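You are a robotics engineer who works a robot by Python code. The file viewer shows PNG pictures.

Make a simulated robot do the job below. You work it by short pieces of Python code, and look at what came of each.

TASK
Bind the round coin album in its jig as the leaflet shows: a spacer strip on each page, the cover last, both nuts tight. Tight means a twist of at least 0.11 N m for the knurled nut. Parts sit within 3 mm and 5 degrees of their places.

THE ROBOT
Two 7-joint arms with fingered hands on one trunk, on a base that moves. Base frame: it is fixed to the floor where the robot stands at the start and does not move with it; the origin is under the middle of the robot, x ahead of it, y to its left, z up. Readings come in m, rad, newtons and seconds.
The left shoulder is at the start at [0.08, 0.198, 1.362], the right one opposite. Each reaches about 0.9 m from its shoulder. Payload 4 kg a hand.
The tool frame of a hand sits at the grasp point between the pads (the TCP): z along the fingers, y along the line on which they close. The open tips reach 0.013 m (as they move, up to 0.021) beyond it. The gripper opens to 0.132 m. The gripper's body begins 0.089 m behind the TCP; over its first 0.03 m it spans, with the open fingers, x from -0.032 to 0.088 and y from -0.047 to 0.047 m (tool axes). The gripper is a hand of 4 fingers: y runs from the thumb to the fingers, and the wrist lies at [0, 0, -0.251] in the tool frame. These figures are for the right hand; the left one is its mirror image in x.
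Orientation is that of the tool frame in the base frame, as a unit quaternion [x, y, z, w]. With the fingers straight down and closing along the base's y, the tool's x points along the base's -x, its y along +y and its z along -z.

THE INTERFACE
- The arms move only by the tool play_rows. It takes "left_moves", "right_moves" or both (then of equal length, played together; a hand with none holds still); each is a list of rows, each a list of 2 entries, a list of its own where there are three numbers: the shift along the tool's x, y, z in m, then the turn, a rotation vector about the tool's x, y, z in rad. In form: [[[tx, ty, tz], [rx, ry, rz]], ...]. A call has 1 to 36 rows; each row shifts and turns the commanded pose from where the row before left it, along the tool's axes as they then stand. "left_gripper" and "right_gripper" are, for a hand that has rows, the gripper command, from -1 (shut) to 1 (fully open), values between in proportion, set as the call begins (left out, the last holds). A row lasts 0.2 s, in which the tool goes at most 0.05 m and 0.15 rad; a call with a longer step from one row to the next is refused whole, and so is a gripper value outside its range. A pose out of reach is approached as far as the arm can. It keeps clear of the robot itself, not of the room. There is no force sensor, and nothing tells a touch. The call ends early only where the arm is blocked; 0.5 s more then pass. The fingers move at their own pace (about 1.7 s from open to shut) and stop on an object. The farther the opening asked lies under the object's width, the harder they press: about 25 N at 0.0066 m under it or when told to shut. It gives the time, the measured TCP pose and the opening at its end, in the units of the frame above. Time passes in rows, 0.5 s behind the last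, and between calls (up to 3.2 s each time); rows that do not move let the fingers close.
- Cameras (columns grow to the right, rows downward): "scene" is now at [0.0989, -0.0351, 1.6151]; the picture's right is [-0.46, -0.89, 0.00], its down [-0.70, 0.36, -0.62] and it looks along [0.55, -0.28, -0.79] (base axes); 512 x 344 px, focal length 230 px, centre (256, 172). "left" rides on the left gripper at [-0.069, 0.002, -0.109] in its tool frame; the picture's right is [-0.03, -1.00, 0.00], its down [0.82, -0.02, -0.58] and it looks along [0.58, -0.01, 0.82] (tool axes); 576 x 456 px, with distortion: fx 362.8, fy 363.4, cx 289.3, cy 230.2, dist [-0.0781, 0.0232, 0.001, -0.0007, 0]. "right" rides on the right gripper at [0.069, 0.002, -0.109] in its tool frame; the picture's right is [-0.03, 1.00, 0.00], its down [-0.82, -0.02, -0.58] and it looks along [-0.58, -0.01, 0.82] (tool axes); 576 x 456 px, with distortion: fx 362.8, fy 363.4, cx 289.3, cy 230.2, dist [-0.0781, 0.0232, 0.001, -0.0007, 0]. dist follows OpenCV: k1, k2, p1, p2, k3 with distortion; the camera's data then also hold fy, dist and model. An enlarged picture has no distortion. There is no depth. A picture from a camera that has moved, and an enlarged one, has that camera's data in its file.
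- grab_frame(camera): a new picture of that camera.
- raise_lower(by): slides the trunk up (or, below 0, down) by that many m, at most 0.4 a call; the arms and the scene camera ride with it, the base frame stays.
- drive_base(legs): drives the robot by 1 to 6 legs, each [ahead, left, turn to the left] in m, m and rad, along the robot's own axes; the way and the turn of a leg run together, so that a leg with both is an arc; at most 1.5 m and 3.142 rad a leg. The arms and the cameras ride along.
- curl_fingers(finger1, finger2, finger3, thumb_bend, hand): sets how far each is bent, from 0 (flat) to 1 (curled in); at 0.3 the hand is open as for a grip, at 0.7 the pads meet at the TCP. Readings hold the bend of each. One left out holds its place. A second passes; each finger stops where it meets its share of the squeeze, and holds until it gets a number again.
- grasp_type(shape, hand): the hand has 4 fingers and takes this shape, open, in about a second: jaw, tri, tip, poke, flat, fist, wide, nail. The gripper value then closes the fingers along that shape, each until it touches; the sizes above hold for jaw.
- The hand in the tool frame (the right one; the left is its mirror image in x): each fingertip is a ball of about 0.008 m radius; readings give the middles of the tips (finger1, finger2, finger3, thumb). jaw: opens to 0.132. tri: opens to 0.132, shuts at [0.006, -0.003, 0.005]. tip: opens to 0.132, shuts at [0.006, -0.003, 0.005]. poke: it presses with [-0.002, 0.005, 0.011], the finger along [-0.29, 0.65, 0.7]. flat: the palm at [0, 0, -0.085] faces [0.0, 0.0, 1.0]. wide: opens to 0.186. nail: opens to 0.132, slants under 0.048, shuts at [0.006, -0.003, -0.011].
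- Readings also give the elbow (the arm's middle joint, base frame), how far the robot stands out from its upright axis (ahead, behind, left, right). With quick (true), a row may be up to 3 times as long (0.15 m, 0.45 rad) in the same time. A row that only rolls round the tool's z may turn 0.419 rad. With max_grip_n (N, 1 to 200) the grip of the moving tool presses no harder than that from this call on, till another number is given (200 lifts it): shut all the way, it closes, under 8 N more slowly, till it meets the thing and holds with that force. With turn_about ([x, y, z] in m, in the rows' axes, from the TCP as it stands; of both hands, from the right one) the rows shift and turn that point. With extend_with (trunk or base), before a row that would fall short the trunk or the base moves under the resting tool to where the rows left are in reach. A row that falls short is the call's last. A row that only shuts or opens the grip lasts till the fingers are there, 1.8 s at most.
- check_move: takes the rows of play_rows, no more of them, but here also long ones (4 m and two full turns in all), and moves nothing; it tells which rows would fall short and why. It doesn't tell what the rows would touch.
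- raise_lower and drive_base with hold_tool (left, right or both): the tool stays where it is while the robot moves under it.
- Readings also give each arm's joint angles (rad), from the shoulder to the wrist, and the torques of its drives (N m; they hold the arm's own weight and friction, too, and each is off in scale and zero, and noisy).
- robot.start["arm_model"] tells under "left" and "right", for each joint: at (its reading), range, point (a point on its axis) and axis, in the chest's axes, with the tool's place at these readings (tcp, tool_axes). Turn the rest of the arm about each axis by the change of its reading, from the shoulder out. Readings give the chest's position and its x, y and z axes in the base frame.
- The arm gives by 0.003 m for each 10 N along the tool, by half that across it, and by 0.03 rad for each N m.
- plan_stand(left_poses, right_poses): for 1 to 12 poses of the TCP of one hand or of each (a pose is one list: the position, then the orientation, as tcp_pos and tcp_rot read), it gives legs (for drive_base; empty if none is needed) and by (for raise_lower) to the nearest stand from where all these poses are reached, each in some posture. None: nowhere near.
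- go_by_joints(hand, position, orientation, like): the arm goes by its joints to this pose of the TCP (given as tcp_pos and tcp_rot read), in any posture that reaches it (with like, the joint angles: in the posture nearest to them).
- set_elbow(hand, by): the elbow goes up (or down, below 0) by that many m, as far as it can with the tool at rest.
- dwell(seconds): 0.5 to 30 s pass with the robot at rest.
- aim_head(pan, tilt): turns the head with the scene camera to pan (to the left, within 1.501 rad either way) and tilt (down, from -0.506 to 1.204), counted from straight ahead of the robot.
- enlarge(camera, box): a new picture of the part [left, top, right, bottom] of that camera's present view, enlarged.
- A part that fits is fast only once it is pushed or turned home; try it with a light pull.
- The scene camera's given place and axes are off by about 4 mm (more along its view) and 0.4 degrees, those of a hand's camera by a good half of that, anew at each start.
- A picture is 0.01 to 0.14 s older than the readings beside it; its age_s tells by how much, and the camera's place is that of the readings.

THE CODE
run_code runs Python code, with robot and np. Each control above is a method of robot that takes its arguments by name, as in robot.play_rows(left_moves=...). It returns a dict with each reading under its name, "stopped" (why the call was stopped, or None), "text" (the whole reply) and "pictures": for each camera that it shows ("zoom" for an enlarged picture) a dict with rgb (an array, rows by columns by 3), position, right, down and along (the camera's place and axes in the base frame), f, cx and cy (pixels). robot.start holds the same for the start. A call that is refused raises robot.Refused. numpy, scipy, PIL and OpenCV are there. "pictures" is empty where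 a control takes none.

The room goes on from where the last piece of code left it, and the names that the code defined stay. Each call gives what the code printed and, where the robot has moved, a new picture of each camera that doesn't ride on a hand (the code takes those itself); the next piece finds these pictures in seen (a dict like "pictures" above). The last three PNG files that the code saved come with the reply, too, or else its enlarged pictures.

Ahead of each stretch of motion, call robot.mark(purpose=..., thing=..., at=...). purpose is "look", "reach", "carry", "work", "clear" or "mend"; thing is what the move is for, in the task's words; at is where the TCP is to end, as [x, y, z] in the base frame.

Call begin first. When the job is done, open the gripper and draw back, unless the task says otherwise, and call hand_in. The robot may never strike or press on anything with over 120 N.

Request:
begin()

```text
The code runs in /workdir/runs/start0.
time: 0.0
left_tcp_pos: [0.38, 0.0758, 1.0225]
left_tcp_rot: [0.0, 1.0, 0.0, -0.001]
left_grip_width: 0.1322
left_shape: jaw
left_bend: [0.3, 0.3, 0.3, 0.3]
left_fingertips: [[-0.0174, 0.0741, 0.0055], [0.0187, 0.0748, 0.005], [0.0174, -0.0742, 0.0054], [-0.018, -0.074, 0.0047]]
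left_joint angles: [-0.386, -0.766, 1.66, 1.162, 1.859, 2.848, -2.468]
left_joint torques: [-0.54, 4.22, 9.03, 6.37, -0.03, -0.09, 0.21]
left_elbow: [0.1153, 0.1853, 1.1631]
right_tcp_pos: [0.3465, -0.1769, 1.0211]
right_tcp_rot: [0.0, 1.0, 0.0, 0.001]
right_grip_width: 0.132
right_shape: jaw
right_bend: [0.3, 0.3, 0.3, 0.3]
right_fingertips: [[0.0187, 0.0741, 0.0049], [-0.0186, 0.0737, 0.0052], [-0.0175, -0.0741, 0.0057], [0.0183, -0.0734, 0.0047]]
right_joint angles: [-0.079, -1.054, 1.66, 1.457, 1.847, 2.861, 0.354]
right_joint torques: [0.22, 1.92, 11.99, 8.13, -0.02, 0.04, -0.04]
right_elbow: [0.058, -0.2002, 1.1597]
trunk travel left (down, up): [-0.771, 0.069]
robot x, y, heading: [-0.0012, -0.0024, -0.003]
stands out: [0.476, 0.275, 0.314, 0.275]
chest position: [0.0015, -0.0002, 1.3617]
chest axes: [[1.0, 0.0, -0.0009], [0.0, 1.0, 0.0002], [0.0009, -0.0002, 1.0]]
head pan, tilt: [-0.475, 0.908]
at 0 s; pictures: scene
```

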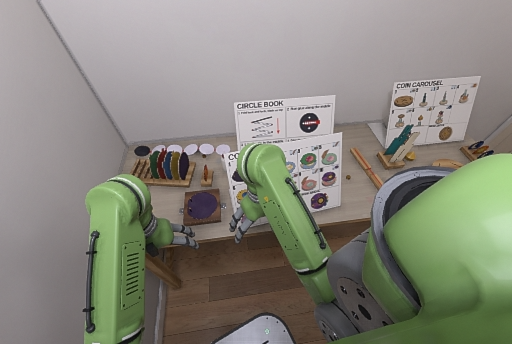

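```python
import numpy as np, cv2
from PIL import Image
def save(p,name):
    Image.fromarray(np.asarray(p['rgb']).astype(np.uint8)).save(name)
print(robot.start.keys())
print(robot.start['arm_model'])
r=robot.enlarge(camera='scene',box=[120,130,240,230]); save(r['pictures']['zoom'],'a.png')
print({k:v for k,v in r['pictures']['zoom'].items() if k!='rgb'}, r['pictures']['zoom']['rgb'].shape)
r=robot.enlarge(camera='scene',box=[215,90,355,230]); save(r['pictures']['zoom'],'b.png')
r=robot.enlarge(camera='scene',box=[350,70,510,200]); save(r['pictures']['zoom'],'c.png')
```

```text
dict_keys(['stopped', 'text', 'time', 'left_tcp_pos', 'left_tcp_rot', 'left_grip_width', 'left_shape', 'left_bend', 'left_fingertips', 'left_joint angles', 'left_joint torques', 'left_elbow', 'right_tcp_pos', 'right_tcp_rot', 'right_grip_width', 'right_shape', 'right_bend', 'right_fingertips', 'right_joint angles', 'right_joint torques', 'right_elbow', 'trunk travel left (down, up)', 'robot x, y, heading', 'stands out', 'chest position', 'chest axes', 'head pan, tilt', 'pictures', 'arm_model'])
{'left': {'at': [-0.38537, -0.76568, 1.65998, 1.16309, 1.85878, 2.8475, -2.46824], 'range': [[-1.8675, 1.8675], [-1.15192, 2.16421], [-0.45379, 1.65806], [0.03491, 2.56563], [-2.86234, 2.86234], [-2.86234, 2.86234], [-3.00197, 3.00197]], 'point': [[0.0787, 0.1978, 0.1002], [0.0788, 0.1978, 0.0002], [-0.029, 0.2415, -0.121], [0.1133, 0.1838, -0.1979], [0.2089, 0.1451, -0.184], [0.3788, 0.0761, -0.0868], [0.3789, 0.0761, -0.1568]], 'axis': [[-0.0009, 0.0002, 1.0], [-0.3759, -0.9267, -0.0001], [-0.3759, -0.9267, -0.0001], [-0.3759, -0.9267, -0.0001], [-0.8187, 0.3321, -0.4684], [-0.6775, 0.54, 0.4993], [-0.001, 0.0003, 1.0]], 'slides': [False, False, False, False, False, False, False], 'tcp': [0.379, 0.0761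, -0.3382], 'tool_axes': [[-1.0, -0.0001, -0.001], [-0.0001, 1.0, -0.0003], [0.001, -0.0003, -1.0]]}, 'right': {'at': [-0.07837, -1.05435, 1.65998, 1.4577, 1.84726, 2.8599, 0.35483], 'range': [[-1.8675, 1.8675], [-1.15192, 2.16421], [-0.45379, 1.65806], [0.03491, 2.56563], [-2.86234, 2.86234], [-2.86234, 2.86234], [-3.00197, 3.00197]], 'point': [[0.0787, -0.1972, 0.1003], [0.0788, -0.1972, 0.0002], [-0.0667, -0.2087, -0.0828], [0.0582, -0.1989, -0.2002], [0.1609, -0.1909, -0.1857], [0.3431, -0.1765, -0.0875], [0.3434, -0.1765, -0.1575]], 'axis': [[0.0009, -0.0002, -1.0], [0.0782, -0.9969, 0.0003], [0.0782, -0.9969, 0.0003], [0.0782, -0.9969, 0.0003], [0.878, 0.069, 0.4736], [0.814, 0.3008, -0.4969], [0.004, 0.0003, -1.0]], 'slides': [False, False, False, False, False, False, False], 'tcp': [0.3441, -0.1765, -0.3388], 'tool_axes': [[-1.0, 0.0002, -0.004], [0.0002, 1.0, 0.0003], [0.004, 0.0003, -1.0]]}}
{'position': array([ 0.0989, -0.0351,  1.6151]), 'right': array([-4.578e-01, -8.891e-01,  2.000e-04]), 'down': array([-0.701 ,  0.3608, -0.6151]), 'along': array([ 0.5468, -0.2818, -0.7884]), 'f': 791.6, 'cx': 517.4, 'cy': 144.5, 'age_s': 0.082} (344, 512, 3)
at 0 s; pictures: a.png, b.png, c.png
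```

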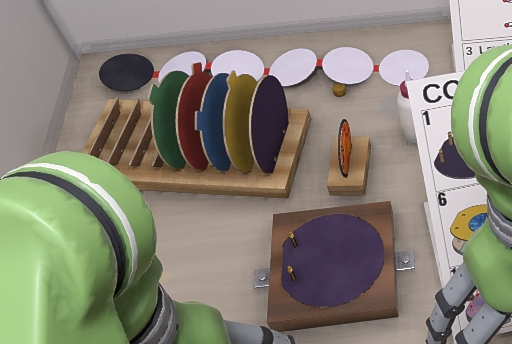

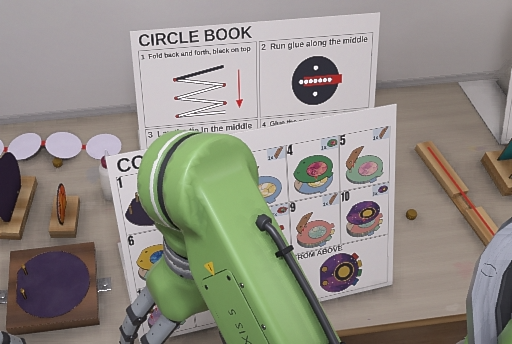

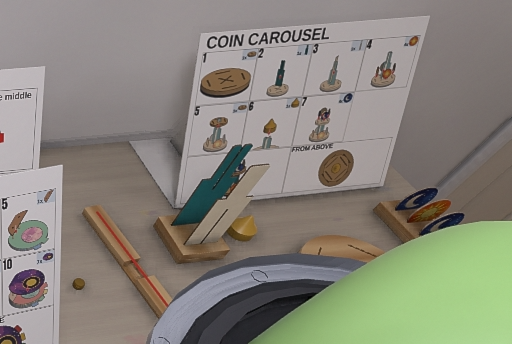

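```python
r=robot.grab_frame(camera='left'); save(r['pictures']['left'],'a.png'); print({k:v for k,v in r['pictures']['left'].items() if k!='rgb'})
r=robot.grab_frame(camera='right'); save(r['pictures']['right'],'b.png'); print({k:v for k,v in r['pictures']['right'].items() if k!='rgb'})
r=robot.enlarge(camera='scene',box=[275,130,345,215]); save(r['pictures']['zoom'],'c.png')
```

```text
{'position': array([0.4504, 0.0766, 1.1318]), 'right': array([ 2.560e-02, -9.997e-01,  2.000e-04]), 'down': array([-0.8155, -0.0208,  0.5785]), 'along': array([-0.5783, -0.015 , -0.8158]), 'f': 362.8, 'cx': 289.3, 'cy': 230.2, 'fy': 363.4, 'dist': array([-0.0781,  0.0232,  0.001 , -0.0007,  0.    ]), 'model': 'radial', 'age_s': 0.096}
{'position': array([ 0.2768, -0.1761,  1.13  ]), 'right': array([ 2.540e-02,  9.997e-01, -4.000e-04]), 'down': array([ 0.8151, -0.0205,  0.5789]), 'along': array([ 0.5788, -0.0151, -0.8154]), 'f': 362.8, 'cx': 289.3, 'cy': 230.2, 'fy': 363.4, 'dist': array([-0.0781,  0.0232,  0.001 , -0.0007,  0.    ]), 'model': 'radial', 'age_s': 0.086}
at 0 s; pictures: a.png, b.png, c.png
```

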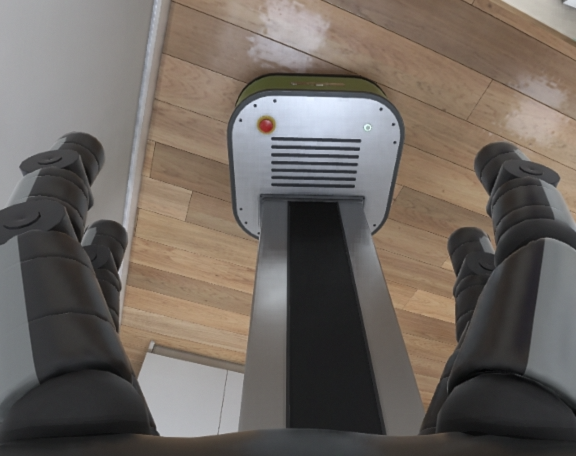

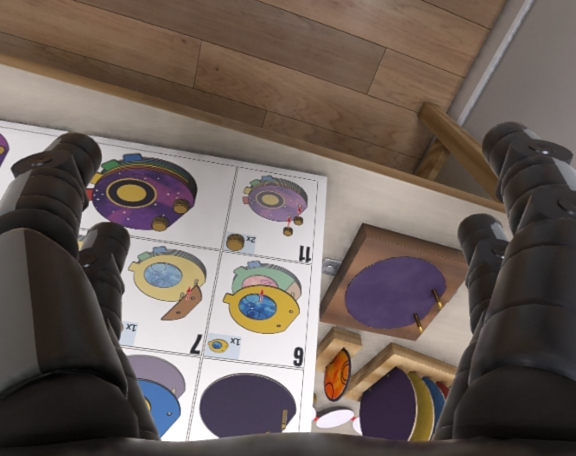

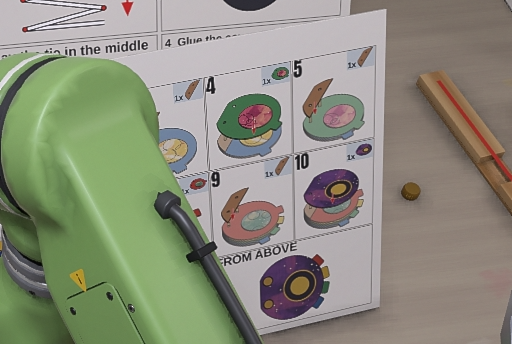

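```python
def zoom(cam,box,name=None,rot=0,scale=1):
    r=robot.enlarge(camera=cam,box=box); p=r['pictures']['zoom']
    if name:
        im=Image.fromarray(np.asarray(p['rgb']).astype(np.uint8))
        if rot: im=im.rotate(rot,expand=True)
        if scale!=1: im=im.resize((int(im.width*scale),int(im.height*scale)),Image.LANCZOS)
        im.save(name)
    return p
p=zoom('right',[100,240,330,445],'a.png',180,1.6)
p=zoom('right',[80,130,330,290],'b.png',180,1.6)
p=zoom('right',[310,210,480,445],'c.png',180,1.6)
```

```text
at 0 s; pictures: a.png, b.png, c.png
```

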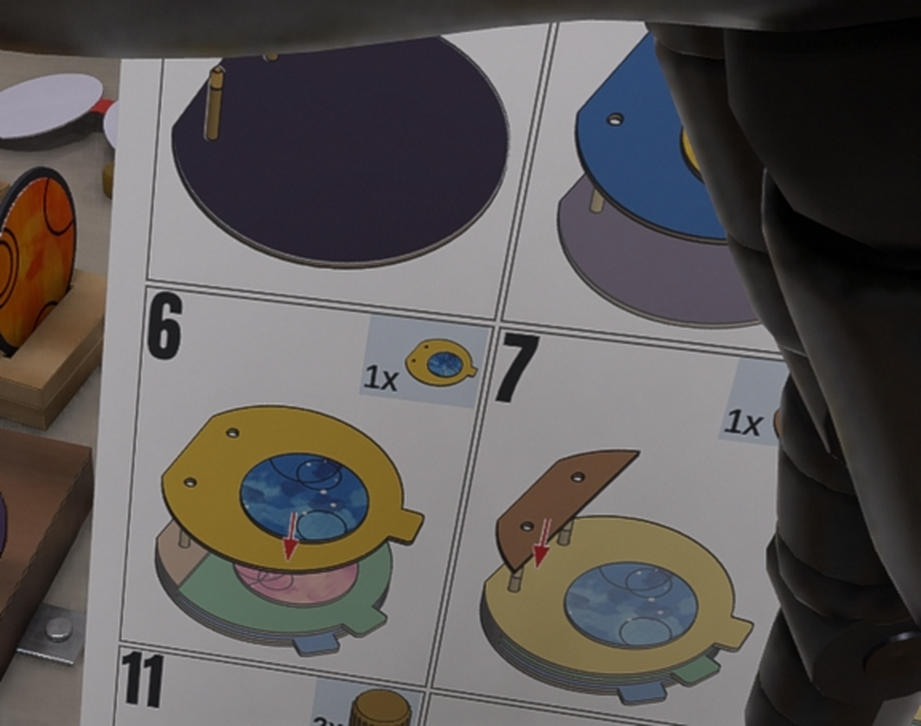

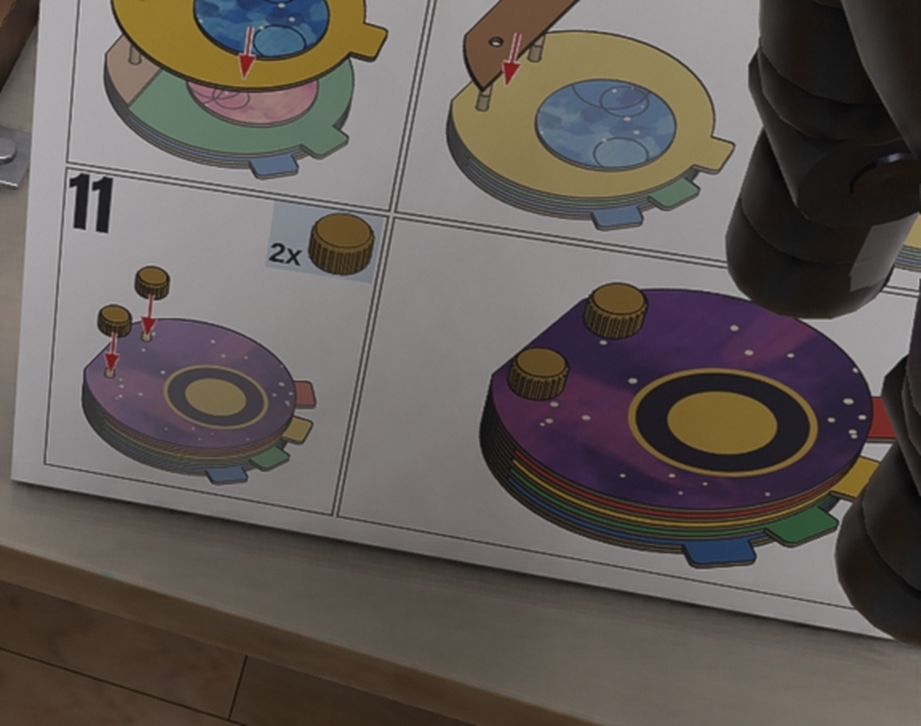

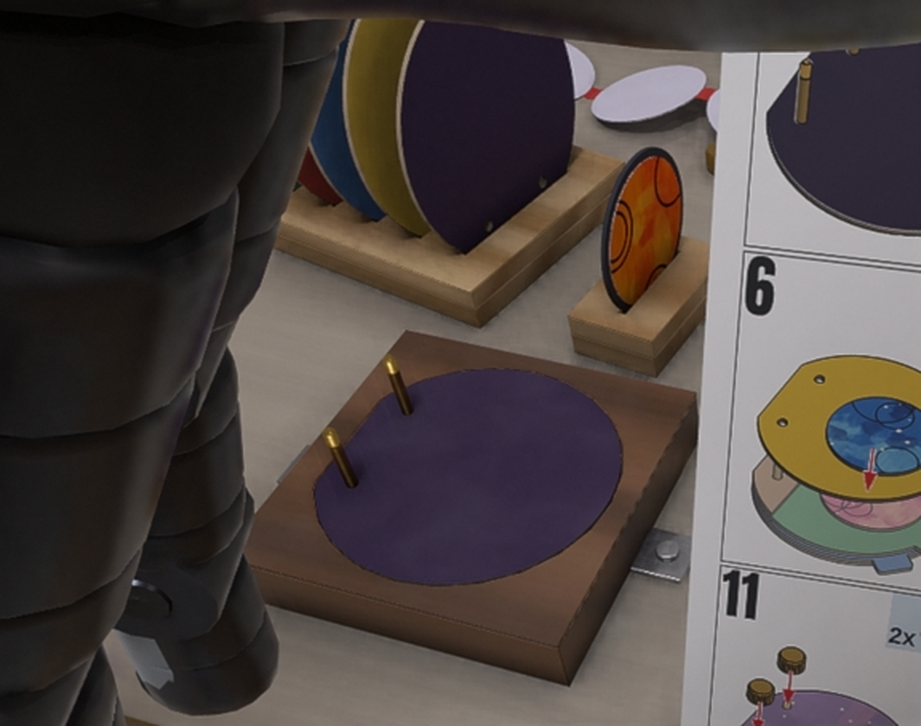

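```python
zA=zoom('scene',[128,140,200,192],'a.png',0,2)
zB=zoom('scene',[172,180,232,230],'b.png',0,2)
zC=zoom('scene',[185,135,245,190],'c.png',0,2)
for z in (zA,zB,zC): print({k:v for k,v in z.items() if k!='rgb'}, z['rgb'].shape)
```

```text
{'position': array([ 0.0989, -0.0351,  1.6151]), 'right': array([-4.578e-01, -8.891e-01,  2.000e-04]), 'down': array([-0.701 ,  0.3608, -0.6151]), 'along': array([ 0.5468, -0.2818, -0.7884]), 'f': 1522.4, 'cx': 864.6, 'cy': 211.7, 'age_s': 0.082} (344, 512, 3)
{'position': array([ 0.0989, -0.0351,  1.6151]), 'right': array([-4.578e-01, -8.891e-01,  2.000e-04]), 'down': array([-0.701 ,  0.3608, -0.6151]), 'along': array([ 0.5468, -0.2818, -0.7884]), 'f': 1583.3, 'cx': 627.5, 'cy': -55.0, 'age_s': 0.082} (344, 512, 3)
{'position': array([ 0.0989, -0.0351,  1.6151]), 'right': array([-4.578e-01, -8.891e-01,  2.000e-04]), 'down': array([-0.701 ,  0.3608, -0.6151]), 'along': array([ 0.5468, -0.2818, -0.7884]), 'f': 1439.3, 'cx': 512.4, 'cy': 231.4, 'age_s': 0.082} (344, 512, 3)
at 0 s; pictures: a.png, b.png, c.png
```

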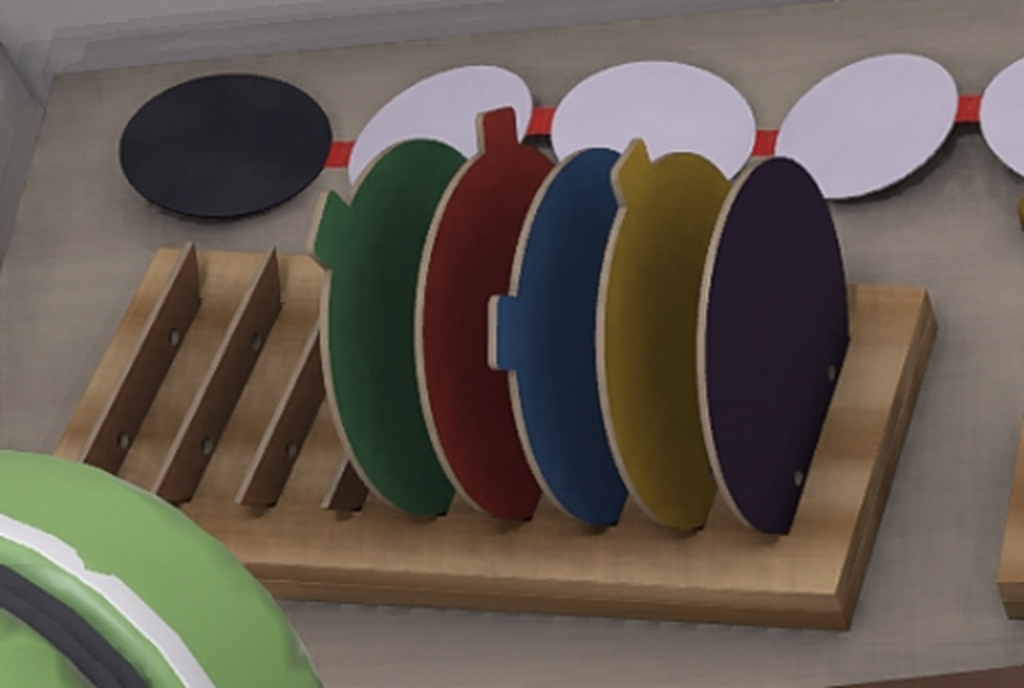

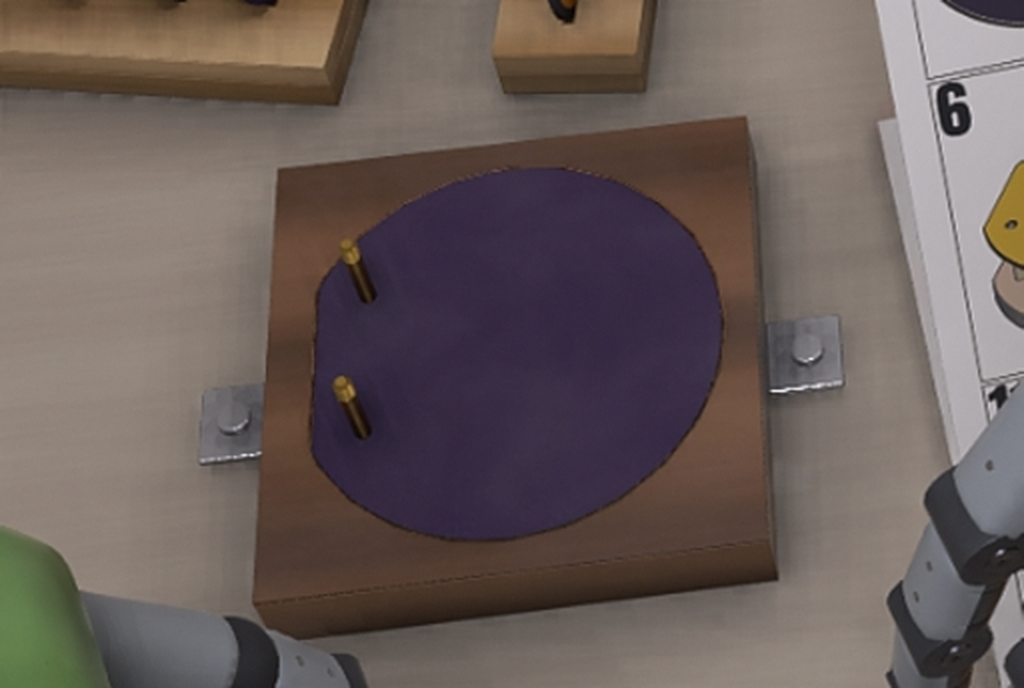

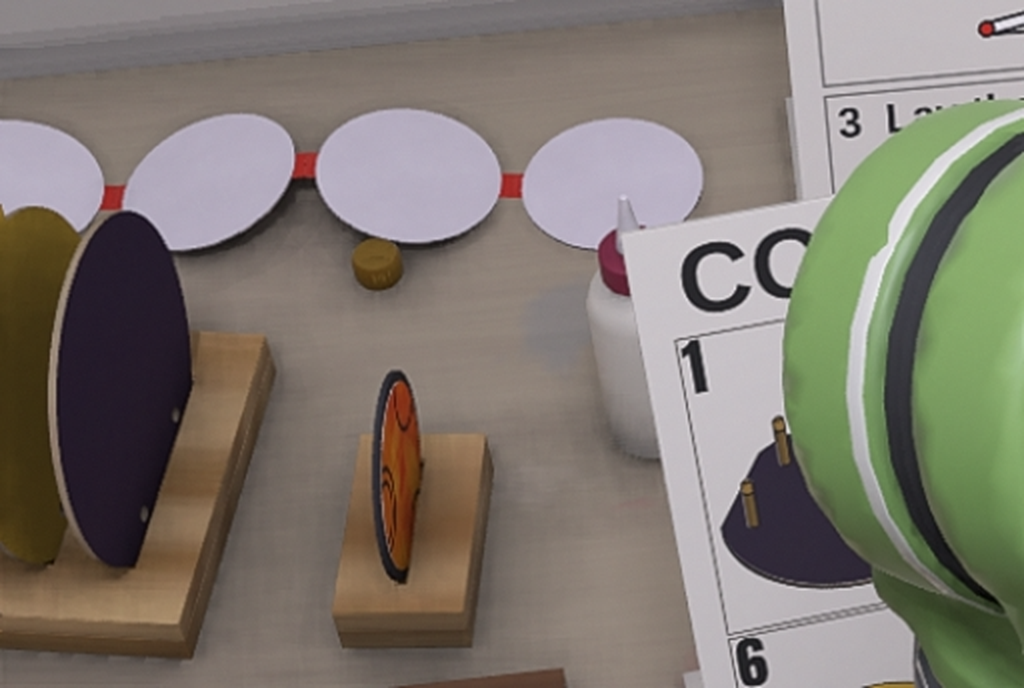

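```python
zR=zoom('right',[320,215,470,350],'a.png',0,2)
zR2=zoom('right',[310,320,470,445],'b.png',0,2)
for z in (zR,zR2): print({k:v for k,v in z.items() if k!='rgb'}, z['rgb'].shape)
zD=zoom('scene',[325,155,375,195],'c.png',0,2)
```

```text
{'position': array([ 0.2768, -0.1761,  1.13  ]), 'right': array([ 2.540e-02,  9.997e-01, -4.000e-04]), 'down': array([ 0.8151, -0.0205,  0.5789]), 'along': array([ 0.5788, -0.0151, -0.8154]), 'f': 1192.2, 'cx': -67.6, 'cy': 51.2, 'age_s': 0.086} (454, 576, 3)
{'position': array([ 0.2768, -0.1761,  1.13  ]), 'right': array([ 2.540e-02,  9.997e-01, -4.000e-04]), 'down': array([ 0.8151, -0.0205,  0.5789]), 'along': array([ 0.5788, -0.0151, -0.8154]), 'f': 1238.0, 'cx': -69.2, 'cy': -307.4, 'age_s': 0.086} (454, 576, 3)
at 0 s; pictures: a.png, b.png, c.png
```

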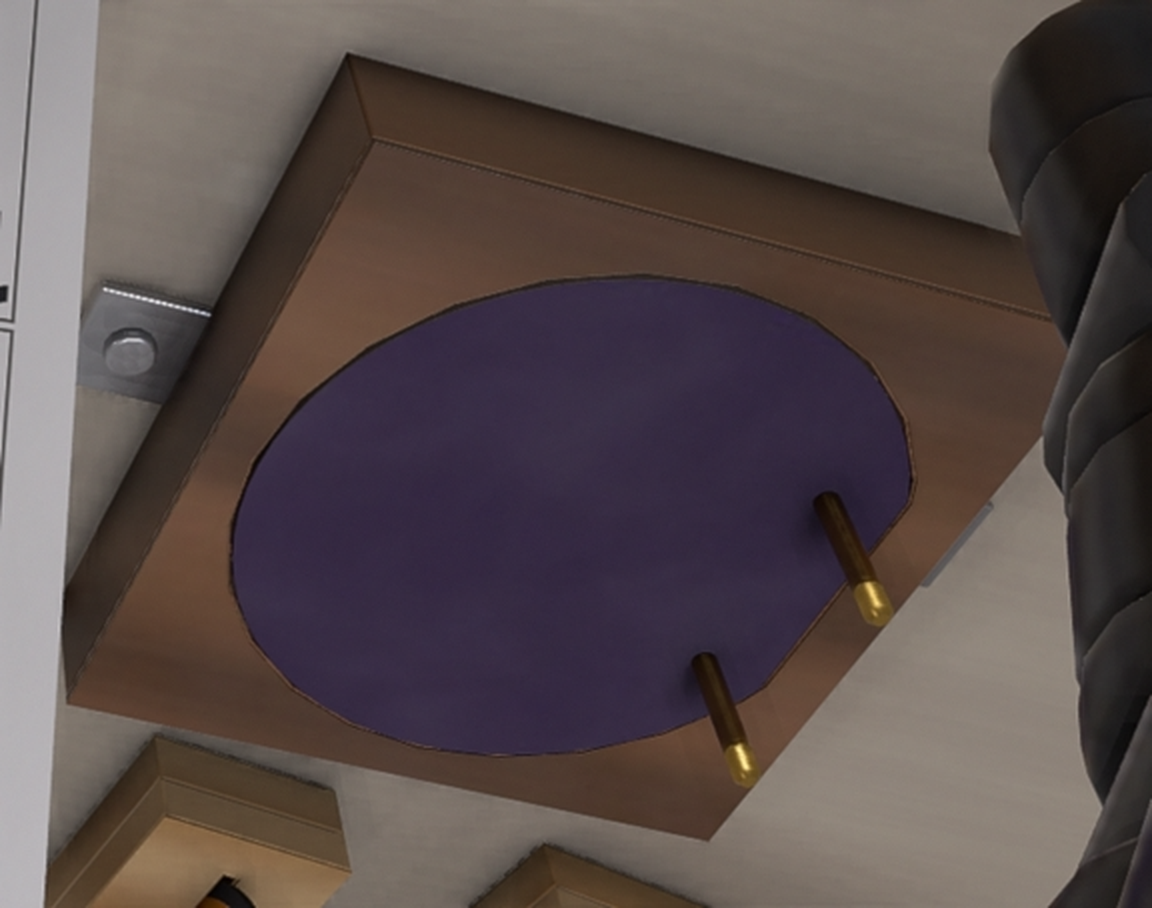

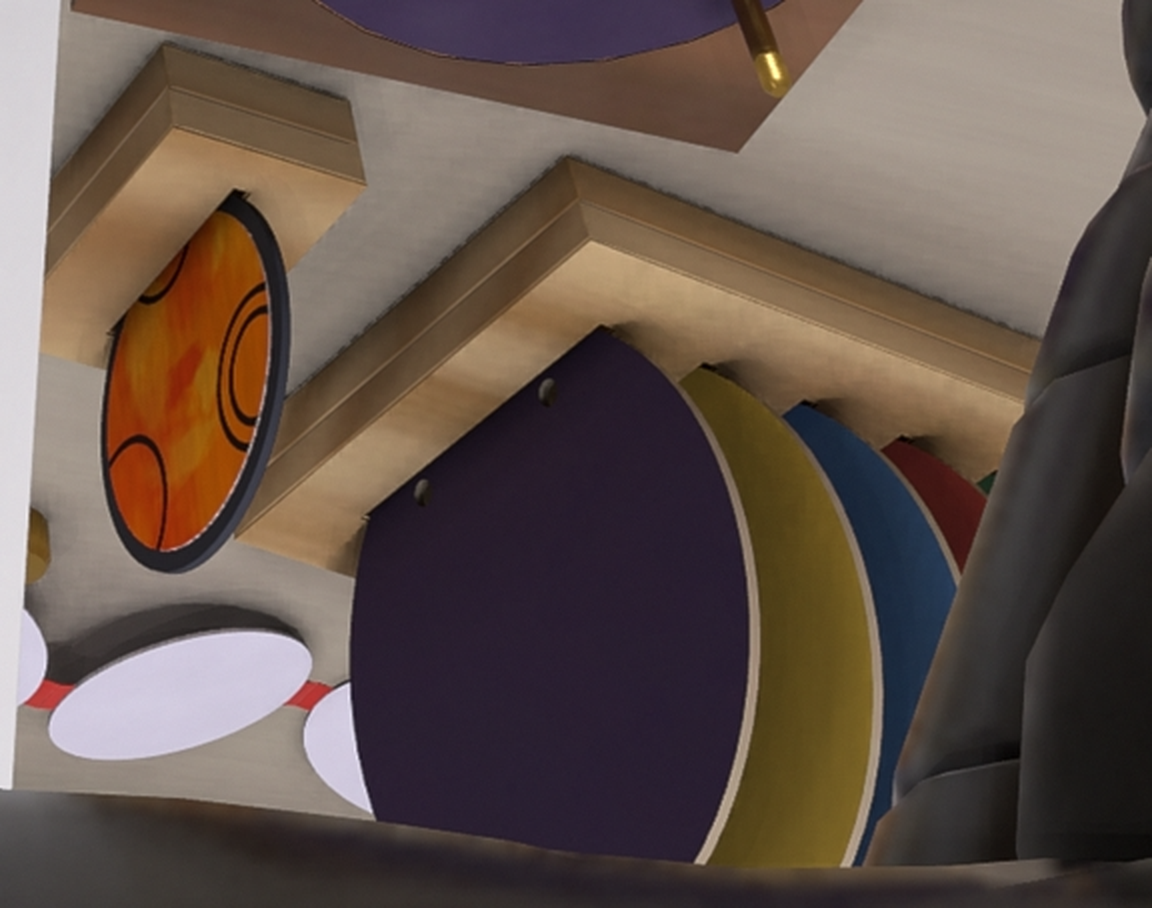

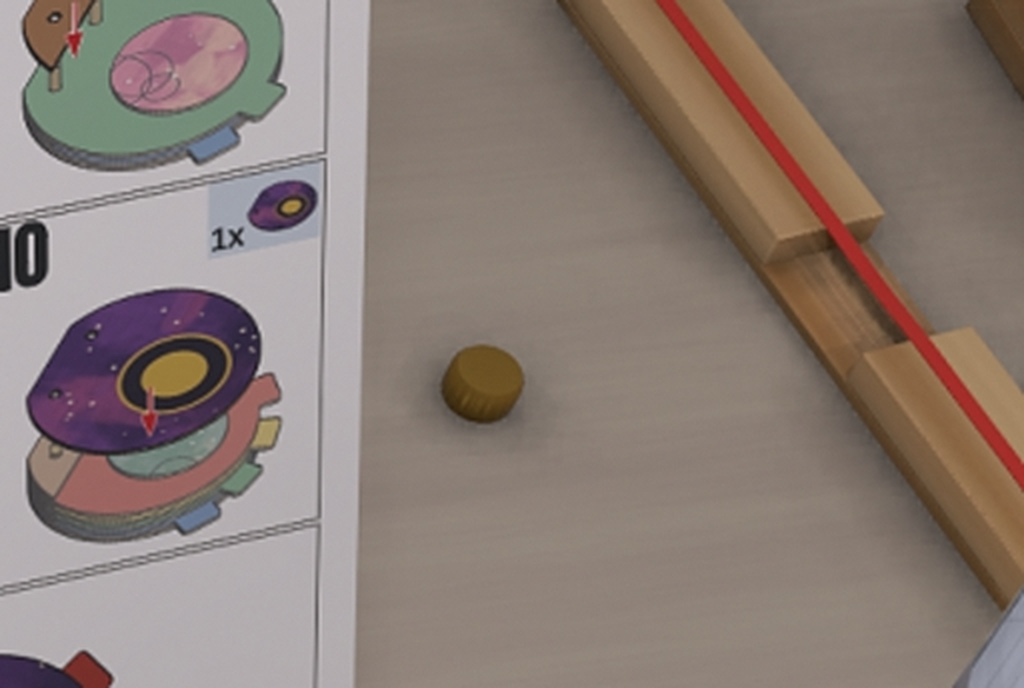

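```python
def ray(p,u,v,s=2):
    # pixel in an image upscaled by s
    u=(u+0.5)/s-0.5; v=(v+0.5)/s-0.5
    if 'dist' in p and p.get('dist') is not None:
        K=np.array([[p['f'],0,p['cx']],[0,p.get('fy',p['f']),p['cy']],[0,0,1]])
        x,y=cv2.undistortPoints(np.array([[[u,v]]],float),K,np.array(p['dist']))[0,0]
    else:
        x=(u-p['cx'])/p['f']; y=(v-p['cy'])/p['f']
    d=np.array(p['along'])+x*np.array(p['right'])+y*np.array(p['down'])
    return np.array(p['position'],float), d/np.linalg.norm(d)
def tri(*rays):
    A=np.zeros((3,3));b=np.zeros(3)
    for o,d in rays:
        M=np.eye(3)-np.outer(d,d);A+=M;b+=M@o
    X=np.linalg.solve(A,b)
    return X,[round(float(np.linalg.norm(np.cross(X-o,d))),4) for o,d in rays]
def onz(r,z):
    o,d=r; return o+d*(z-o[2])/d[2]
def proj(p,X,s=2):
    X=np.atleast_2d(X)-np.array(p['position'])
    c=np.stack([X@p['right'],X@p['down'],X@p['along']],1)
    x=c[:,0]/c[:,2];y=c[:,1]/c[:,2]
    if 'dist' in p and p.get('dist') is not None:
        k1,k2,p1,p2,k3=p['dist'];r2=x*x+y*y;f=1+k1*r2+k2*r2**2+k3*r2**3
        x,y=x*f+2*p1*x*y+p2*(r2+2*x*x),y*f+p1*(r2+2*y*y)+2*p2*x*y
    u=x*p['f']+p['cx'];v=y*p.get('fy',p['f'])+p['cy']
    return np.stack([(u+0.5)*s-0.5,(v+0.5)*s-0.5],1)
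np.set_printoptions(precision=4,suppress=True,linewidth=150)
pairs={'jig near right top':((771,539),(373,139)),'jig near right bot':((778,579),(349,54)),'jig far right top':((746,117),(68,704)),'jig far left top':((278,169),(709,840)),
'post near base':((361,433),(827,497)),'post near tip':((343,383),(877,615)),'post far base':((368,297),(704,659)),'post far tip':((348,246),(746,776)),'screw':((807,347),(130,353)),
'rack nr bot':((338,104),(545,845)),'coinst nr bot':((644,92),(158,737))}
for k,(a,b) in pairs.items(): print(k,*tri(ray(zB,*a),ray(zR,*b)))
pairs={'rack nr top':((838,594),(592,241)),'rack nr bot':((847,628),(570,157)),'rack fr top':((926,289),(236,538)),'cover hole near':((798,478),(546,392)),'cover hole far':((832,372),(422,492)),'slot near':((787,533),(600,325)),'slot far':((849,338),(368,516))}
for k,(a,b) in pairs.items(): print(k,*tri(ray(zA,*a),ray(zR2,*b)))
```

```text
jig near right top [ 0.5152 -0.0979  0.809 ] [0.001, 0.001]
jig near right bot [ 0.5168 -0.0972  0.7815] [0.001, 0.001]
jig far right top [ 0.6496 -0.1447  0.8121] [0.0008, 0.0008]
jig far left top [ 0.6938 -0.0116  0.8143] [0.0005, 0.0005]
post near base [ 0.5974 -0.0066  0.8122] [0.001, 0.001]
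post near tip [ 0.5961 -0.0079  0.8423] [0.0008, 0.0008]
post far base [ 0.639  -0.0221  0.8136] [0.0005, 0.0005]
post far tip [ 0.6386 -0.0226  0.8422] [0.0005, 0.0005]
screw [ 0.5822 -0.1333  0.7847] [0.0002, 0.0002]
rack nr bot [ 0.7281 -0.0348  0.7888] [0.0003, 0.0003]
coinst nr bot [ 0.69   -0.1227  0.7873] [0.0006, 0.0006]
rack nr top [ 0.724  -0.036   0.8131] [0.0004, 0.0004]
rack nr bot [ 0.7281 -0.0346  0.7892] [0.0005, 0.0005]
rack fr top [ 0.8363 -0.1021  0.8121] [0.0005, 0.0005]
cover hole near [ 0.7742 -0.0387  0.8151] [0.0004, 0.0004]
cover hole far [ 0.8121 -0.0619  0.8156] [0.0004, 0.0004]
slot near [ 0.7576 -0.0286  0.8102] [0.0002, 0.0002]
slot far [ 0.8272 -0.072   0.8123] [0.0007, 0.0007]
at 0 s; pictures: none, as the robot has not moved
```

```python
S0=robot.grab_frame(camera='scene')['pictures']['scene']
R0=robot.grab_frame(camera='right')['pictures']['right']
Image.fromarray(S0['rgb']).resize((1536,1032),Image.LANCZOS).save('a.png')
Image.fromarray(R0['rgb']).resize((1152,912),Image.LANCZOS).save('b.png')
zH=zoom('scene',[140,185,270,260],'c.png',0,2)
```

```text
at 0 s; pictures: a.png, b.png, c.png
```

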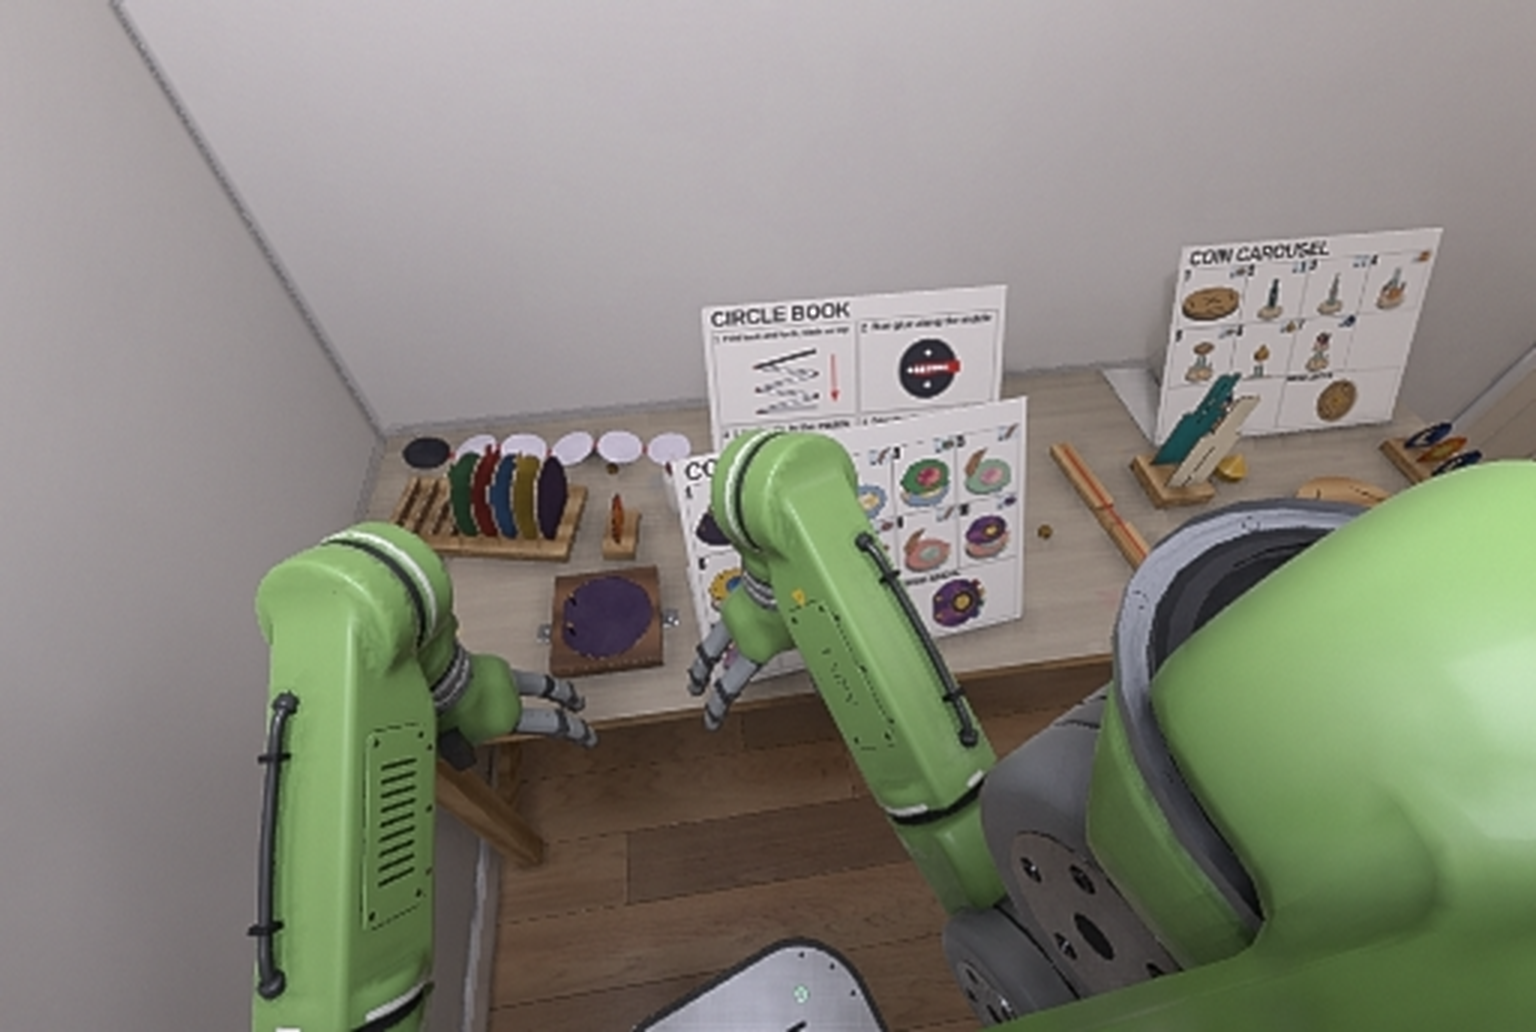

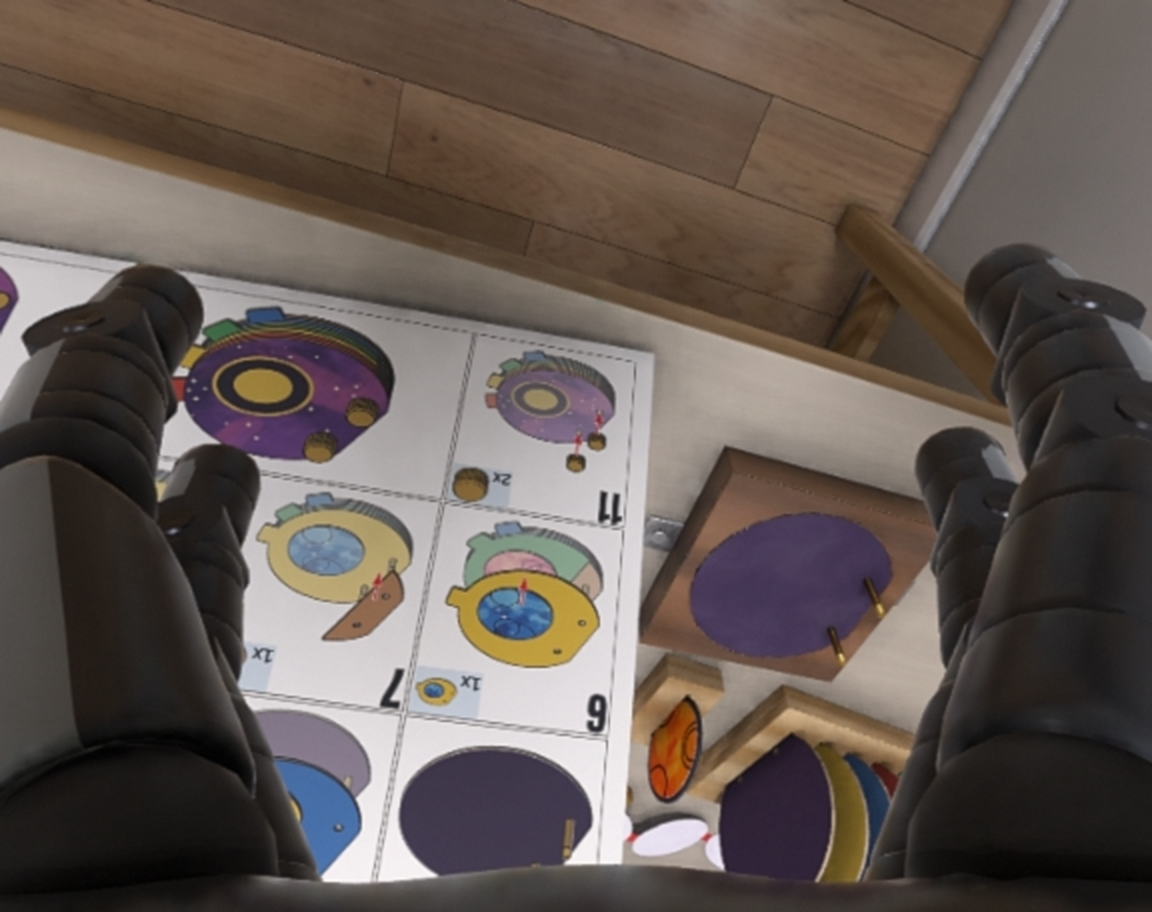

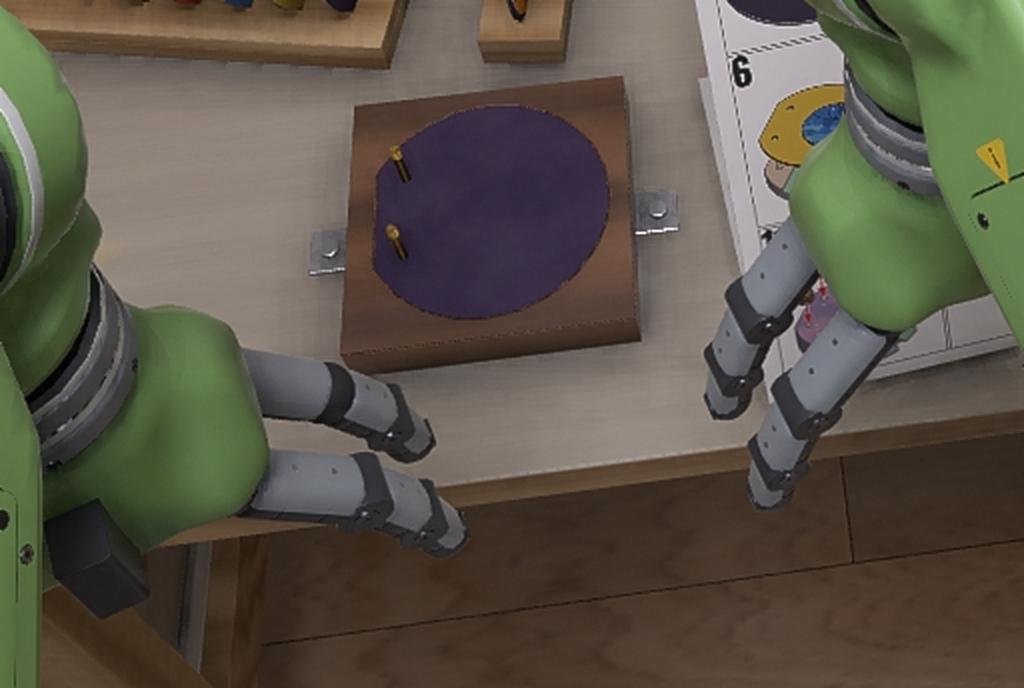

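```python
zt=0.785
print('left cam in zH',proj(zH,[0.4504,0.0766,1.1318]),' tcp',proj(zH,robot.start['left_tcp_pos']))
print('right cam in zH',proj(zH,[0.2768,-0.1761,1.13]))
print('table front',onz(ray(S0,560,728,3),zt),onz(ray(S0,1110,650,3),zt), onz(ray(R0,0,128),zt),onz(ray(R0,1000,420),zt))
print('table back-left',onz(ray(S0,388,437,3),zt),'left edge',onz(ray(S0,362,520,3),zt),'back',onz(ray(S0,1100,368,3),zt))
print('wall floor',onz(ray(S0,497,880,3),0),onz(ray(S0,487,1030,3),0),onz(ray(R0,1040,0),0),onz(ray(R0,900,220),0))
bl=onz(ray(R0,654,353),zt); br=onz(ray(S0,1023,617,3),zt); print('leaflet bl',bl,'br',br)
print('leaf 6',tri(ray(zH,741,72),ray(R0,597,713)))
print('leaf base back',onz(ray(zB,878,123),zt))
# plane of leaflet
p6=tri(ray(zH,741,72),ray(R0,597,713))[0]
n=np.cross(br-bl,p6-bl);n/=np.linalg.norm(n);print('n',n)
def onpl(r,p,n):
    o,d=r; return o+d*((p-o)@n)/(d@n)
print('tl',onpl(ray(zC,622,233),bl,n),'tr',onpl(ray(S0,1027,397,3),bl,n))
print('nut1',onz(ray(zC,378,253),zt+0.011),'nut2',onz(ray(zD,486,371),zt+0.011))
print('nut2 dia',np.linalg.norm(onz(ray(zD,442,385),zt+0.005)-onz(ray(zD,524,385),zt+0.005)))
print('bottle',onz(ray(zC,650,430),zt), 'coin top',tri(ray(zC,381,430),ray(zR2,275,440)))
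print('rack corners',[onz(ray(zA,*q),0.812) for q in [(838,594),(926,289),(160,249)]])
print('slot near ends',np.array([onz(ray(zA,*q),0.812) for q in [(772,533),(685,528),(598,524),(512,519),(428,514),(342,510),(256,504),(172,500)]]))
```

```text
left cam in zH [[ 43.3067 251.7606]]  tcp [[215.2554 584.4575]]
right cam in zH [[1067.2166  375.2105]]
table front [0.4994 0.0479 0.785 ] [ 0.2688 -0.6315  0.785 ] [ 0.328  -0.4428  0.785 ] [0.4988 0.0602 0.785 ]
table back-left [1.1182 0.1583 0.785 ] left edge [0.9526 0.2209 0.785 ] back [ 0.7049 -1.0304  0.785 ]
wall floor [0.6197 0.34   0.    ] [0.3749 0.4181 0.    ] [0.3226 0.4531 0.    ] [0.6264 0.3207 0.    ]
leaflet bl [ 0.4528 -0.1411  0.785 ] br [ 0.3608 -0.5618  0.785 ]
leaf 6 (array([ 0.5361, -0.1745,  0.9457]), [0.0009, 0.0009])
leaf base back [ 0.6465 -0.1838  0.785 ]
n [-0.8557  0.1873  0.4823]
tl [ 0.6002 -0.175   1.0596] tr [ 0.5072 -0.5905  1.0559]
nut1 [ 0.8711 -0.1543  0.796 ] nut2 [ 0.4561 -0.6817  0.796 ]
nut2 dia 0.021299378609090244
bottle [ 0.7519 -0.2158  0.785 ] coin top (array([ 0.7316, -0.1129,  0.8567]), [0.0075, 0.0075])
rack corners [array([ 0.7252, -0.0363,  0.812 ]), array([ 0.8361, -0.1017,  0.812 ]), array([0.9765, 0.1311, 0.812 ])]
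slot near ends [[ 0.7585 -0.0244  0.812 ]
 [ 0.7734  0.0002  0.812 ]
 [ 0.788   0.025   0.812 ]
 [ 0.8029  0.0495  0.812 ]
 [ 0.8175  0.0734  0.812 ]
 [ 0.832   0.0981  0.812 ]
 [ 0.8474  0.1226  0.812 ]
 [ 0.8617  0.1468  0.812 ]]
at 0 s; pictures: none, as the robot has not moved
```

```python
z1=zoom('scene',[128,152,160,182],'a.png',0,2)
z2=zoom('scene',[184,198,200,214],'b.png',0,2)
z3=zoom('right',[365,350,425,400],'c.png',0,2)
for z in (z1,z2,z3): print({k:v for k,v in z.items() if k in('f','cx','cy')}, z['rgb'].shape)
```

```text
{'f': 2638.8, 'cx': 1540.3, 'cy': 229.3} (344, 512, 3)
{'f': 3682.0, 'cx': 1280.0, 'cy': -372.0} (344, 512, 3)
{'f': 3115.3, 'cx': -639.5, 'cy': -1038.5} (454, 576, 3)
at 0 s; pictures: a.png, b.png, c.png
```

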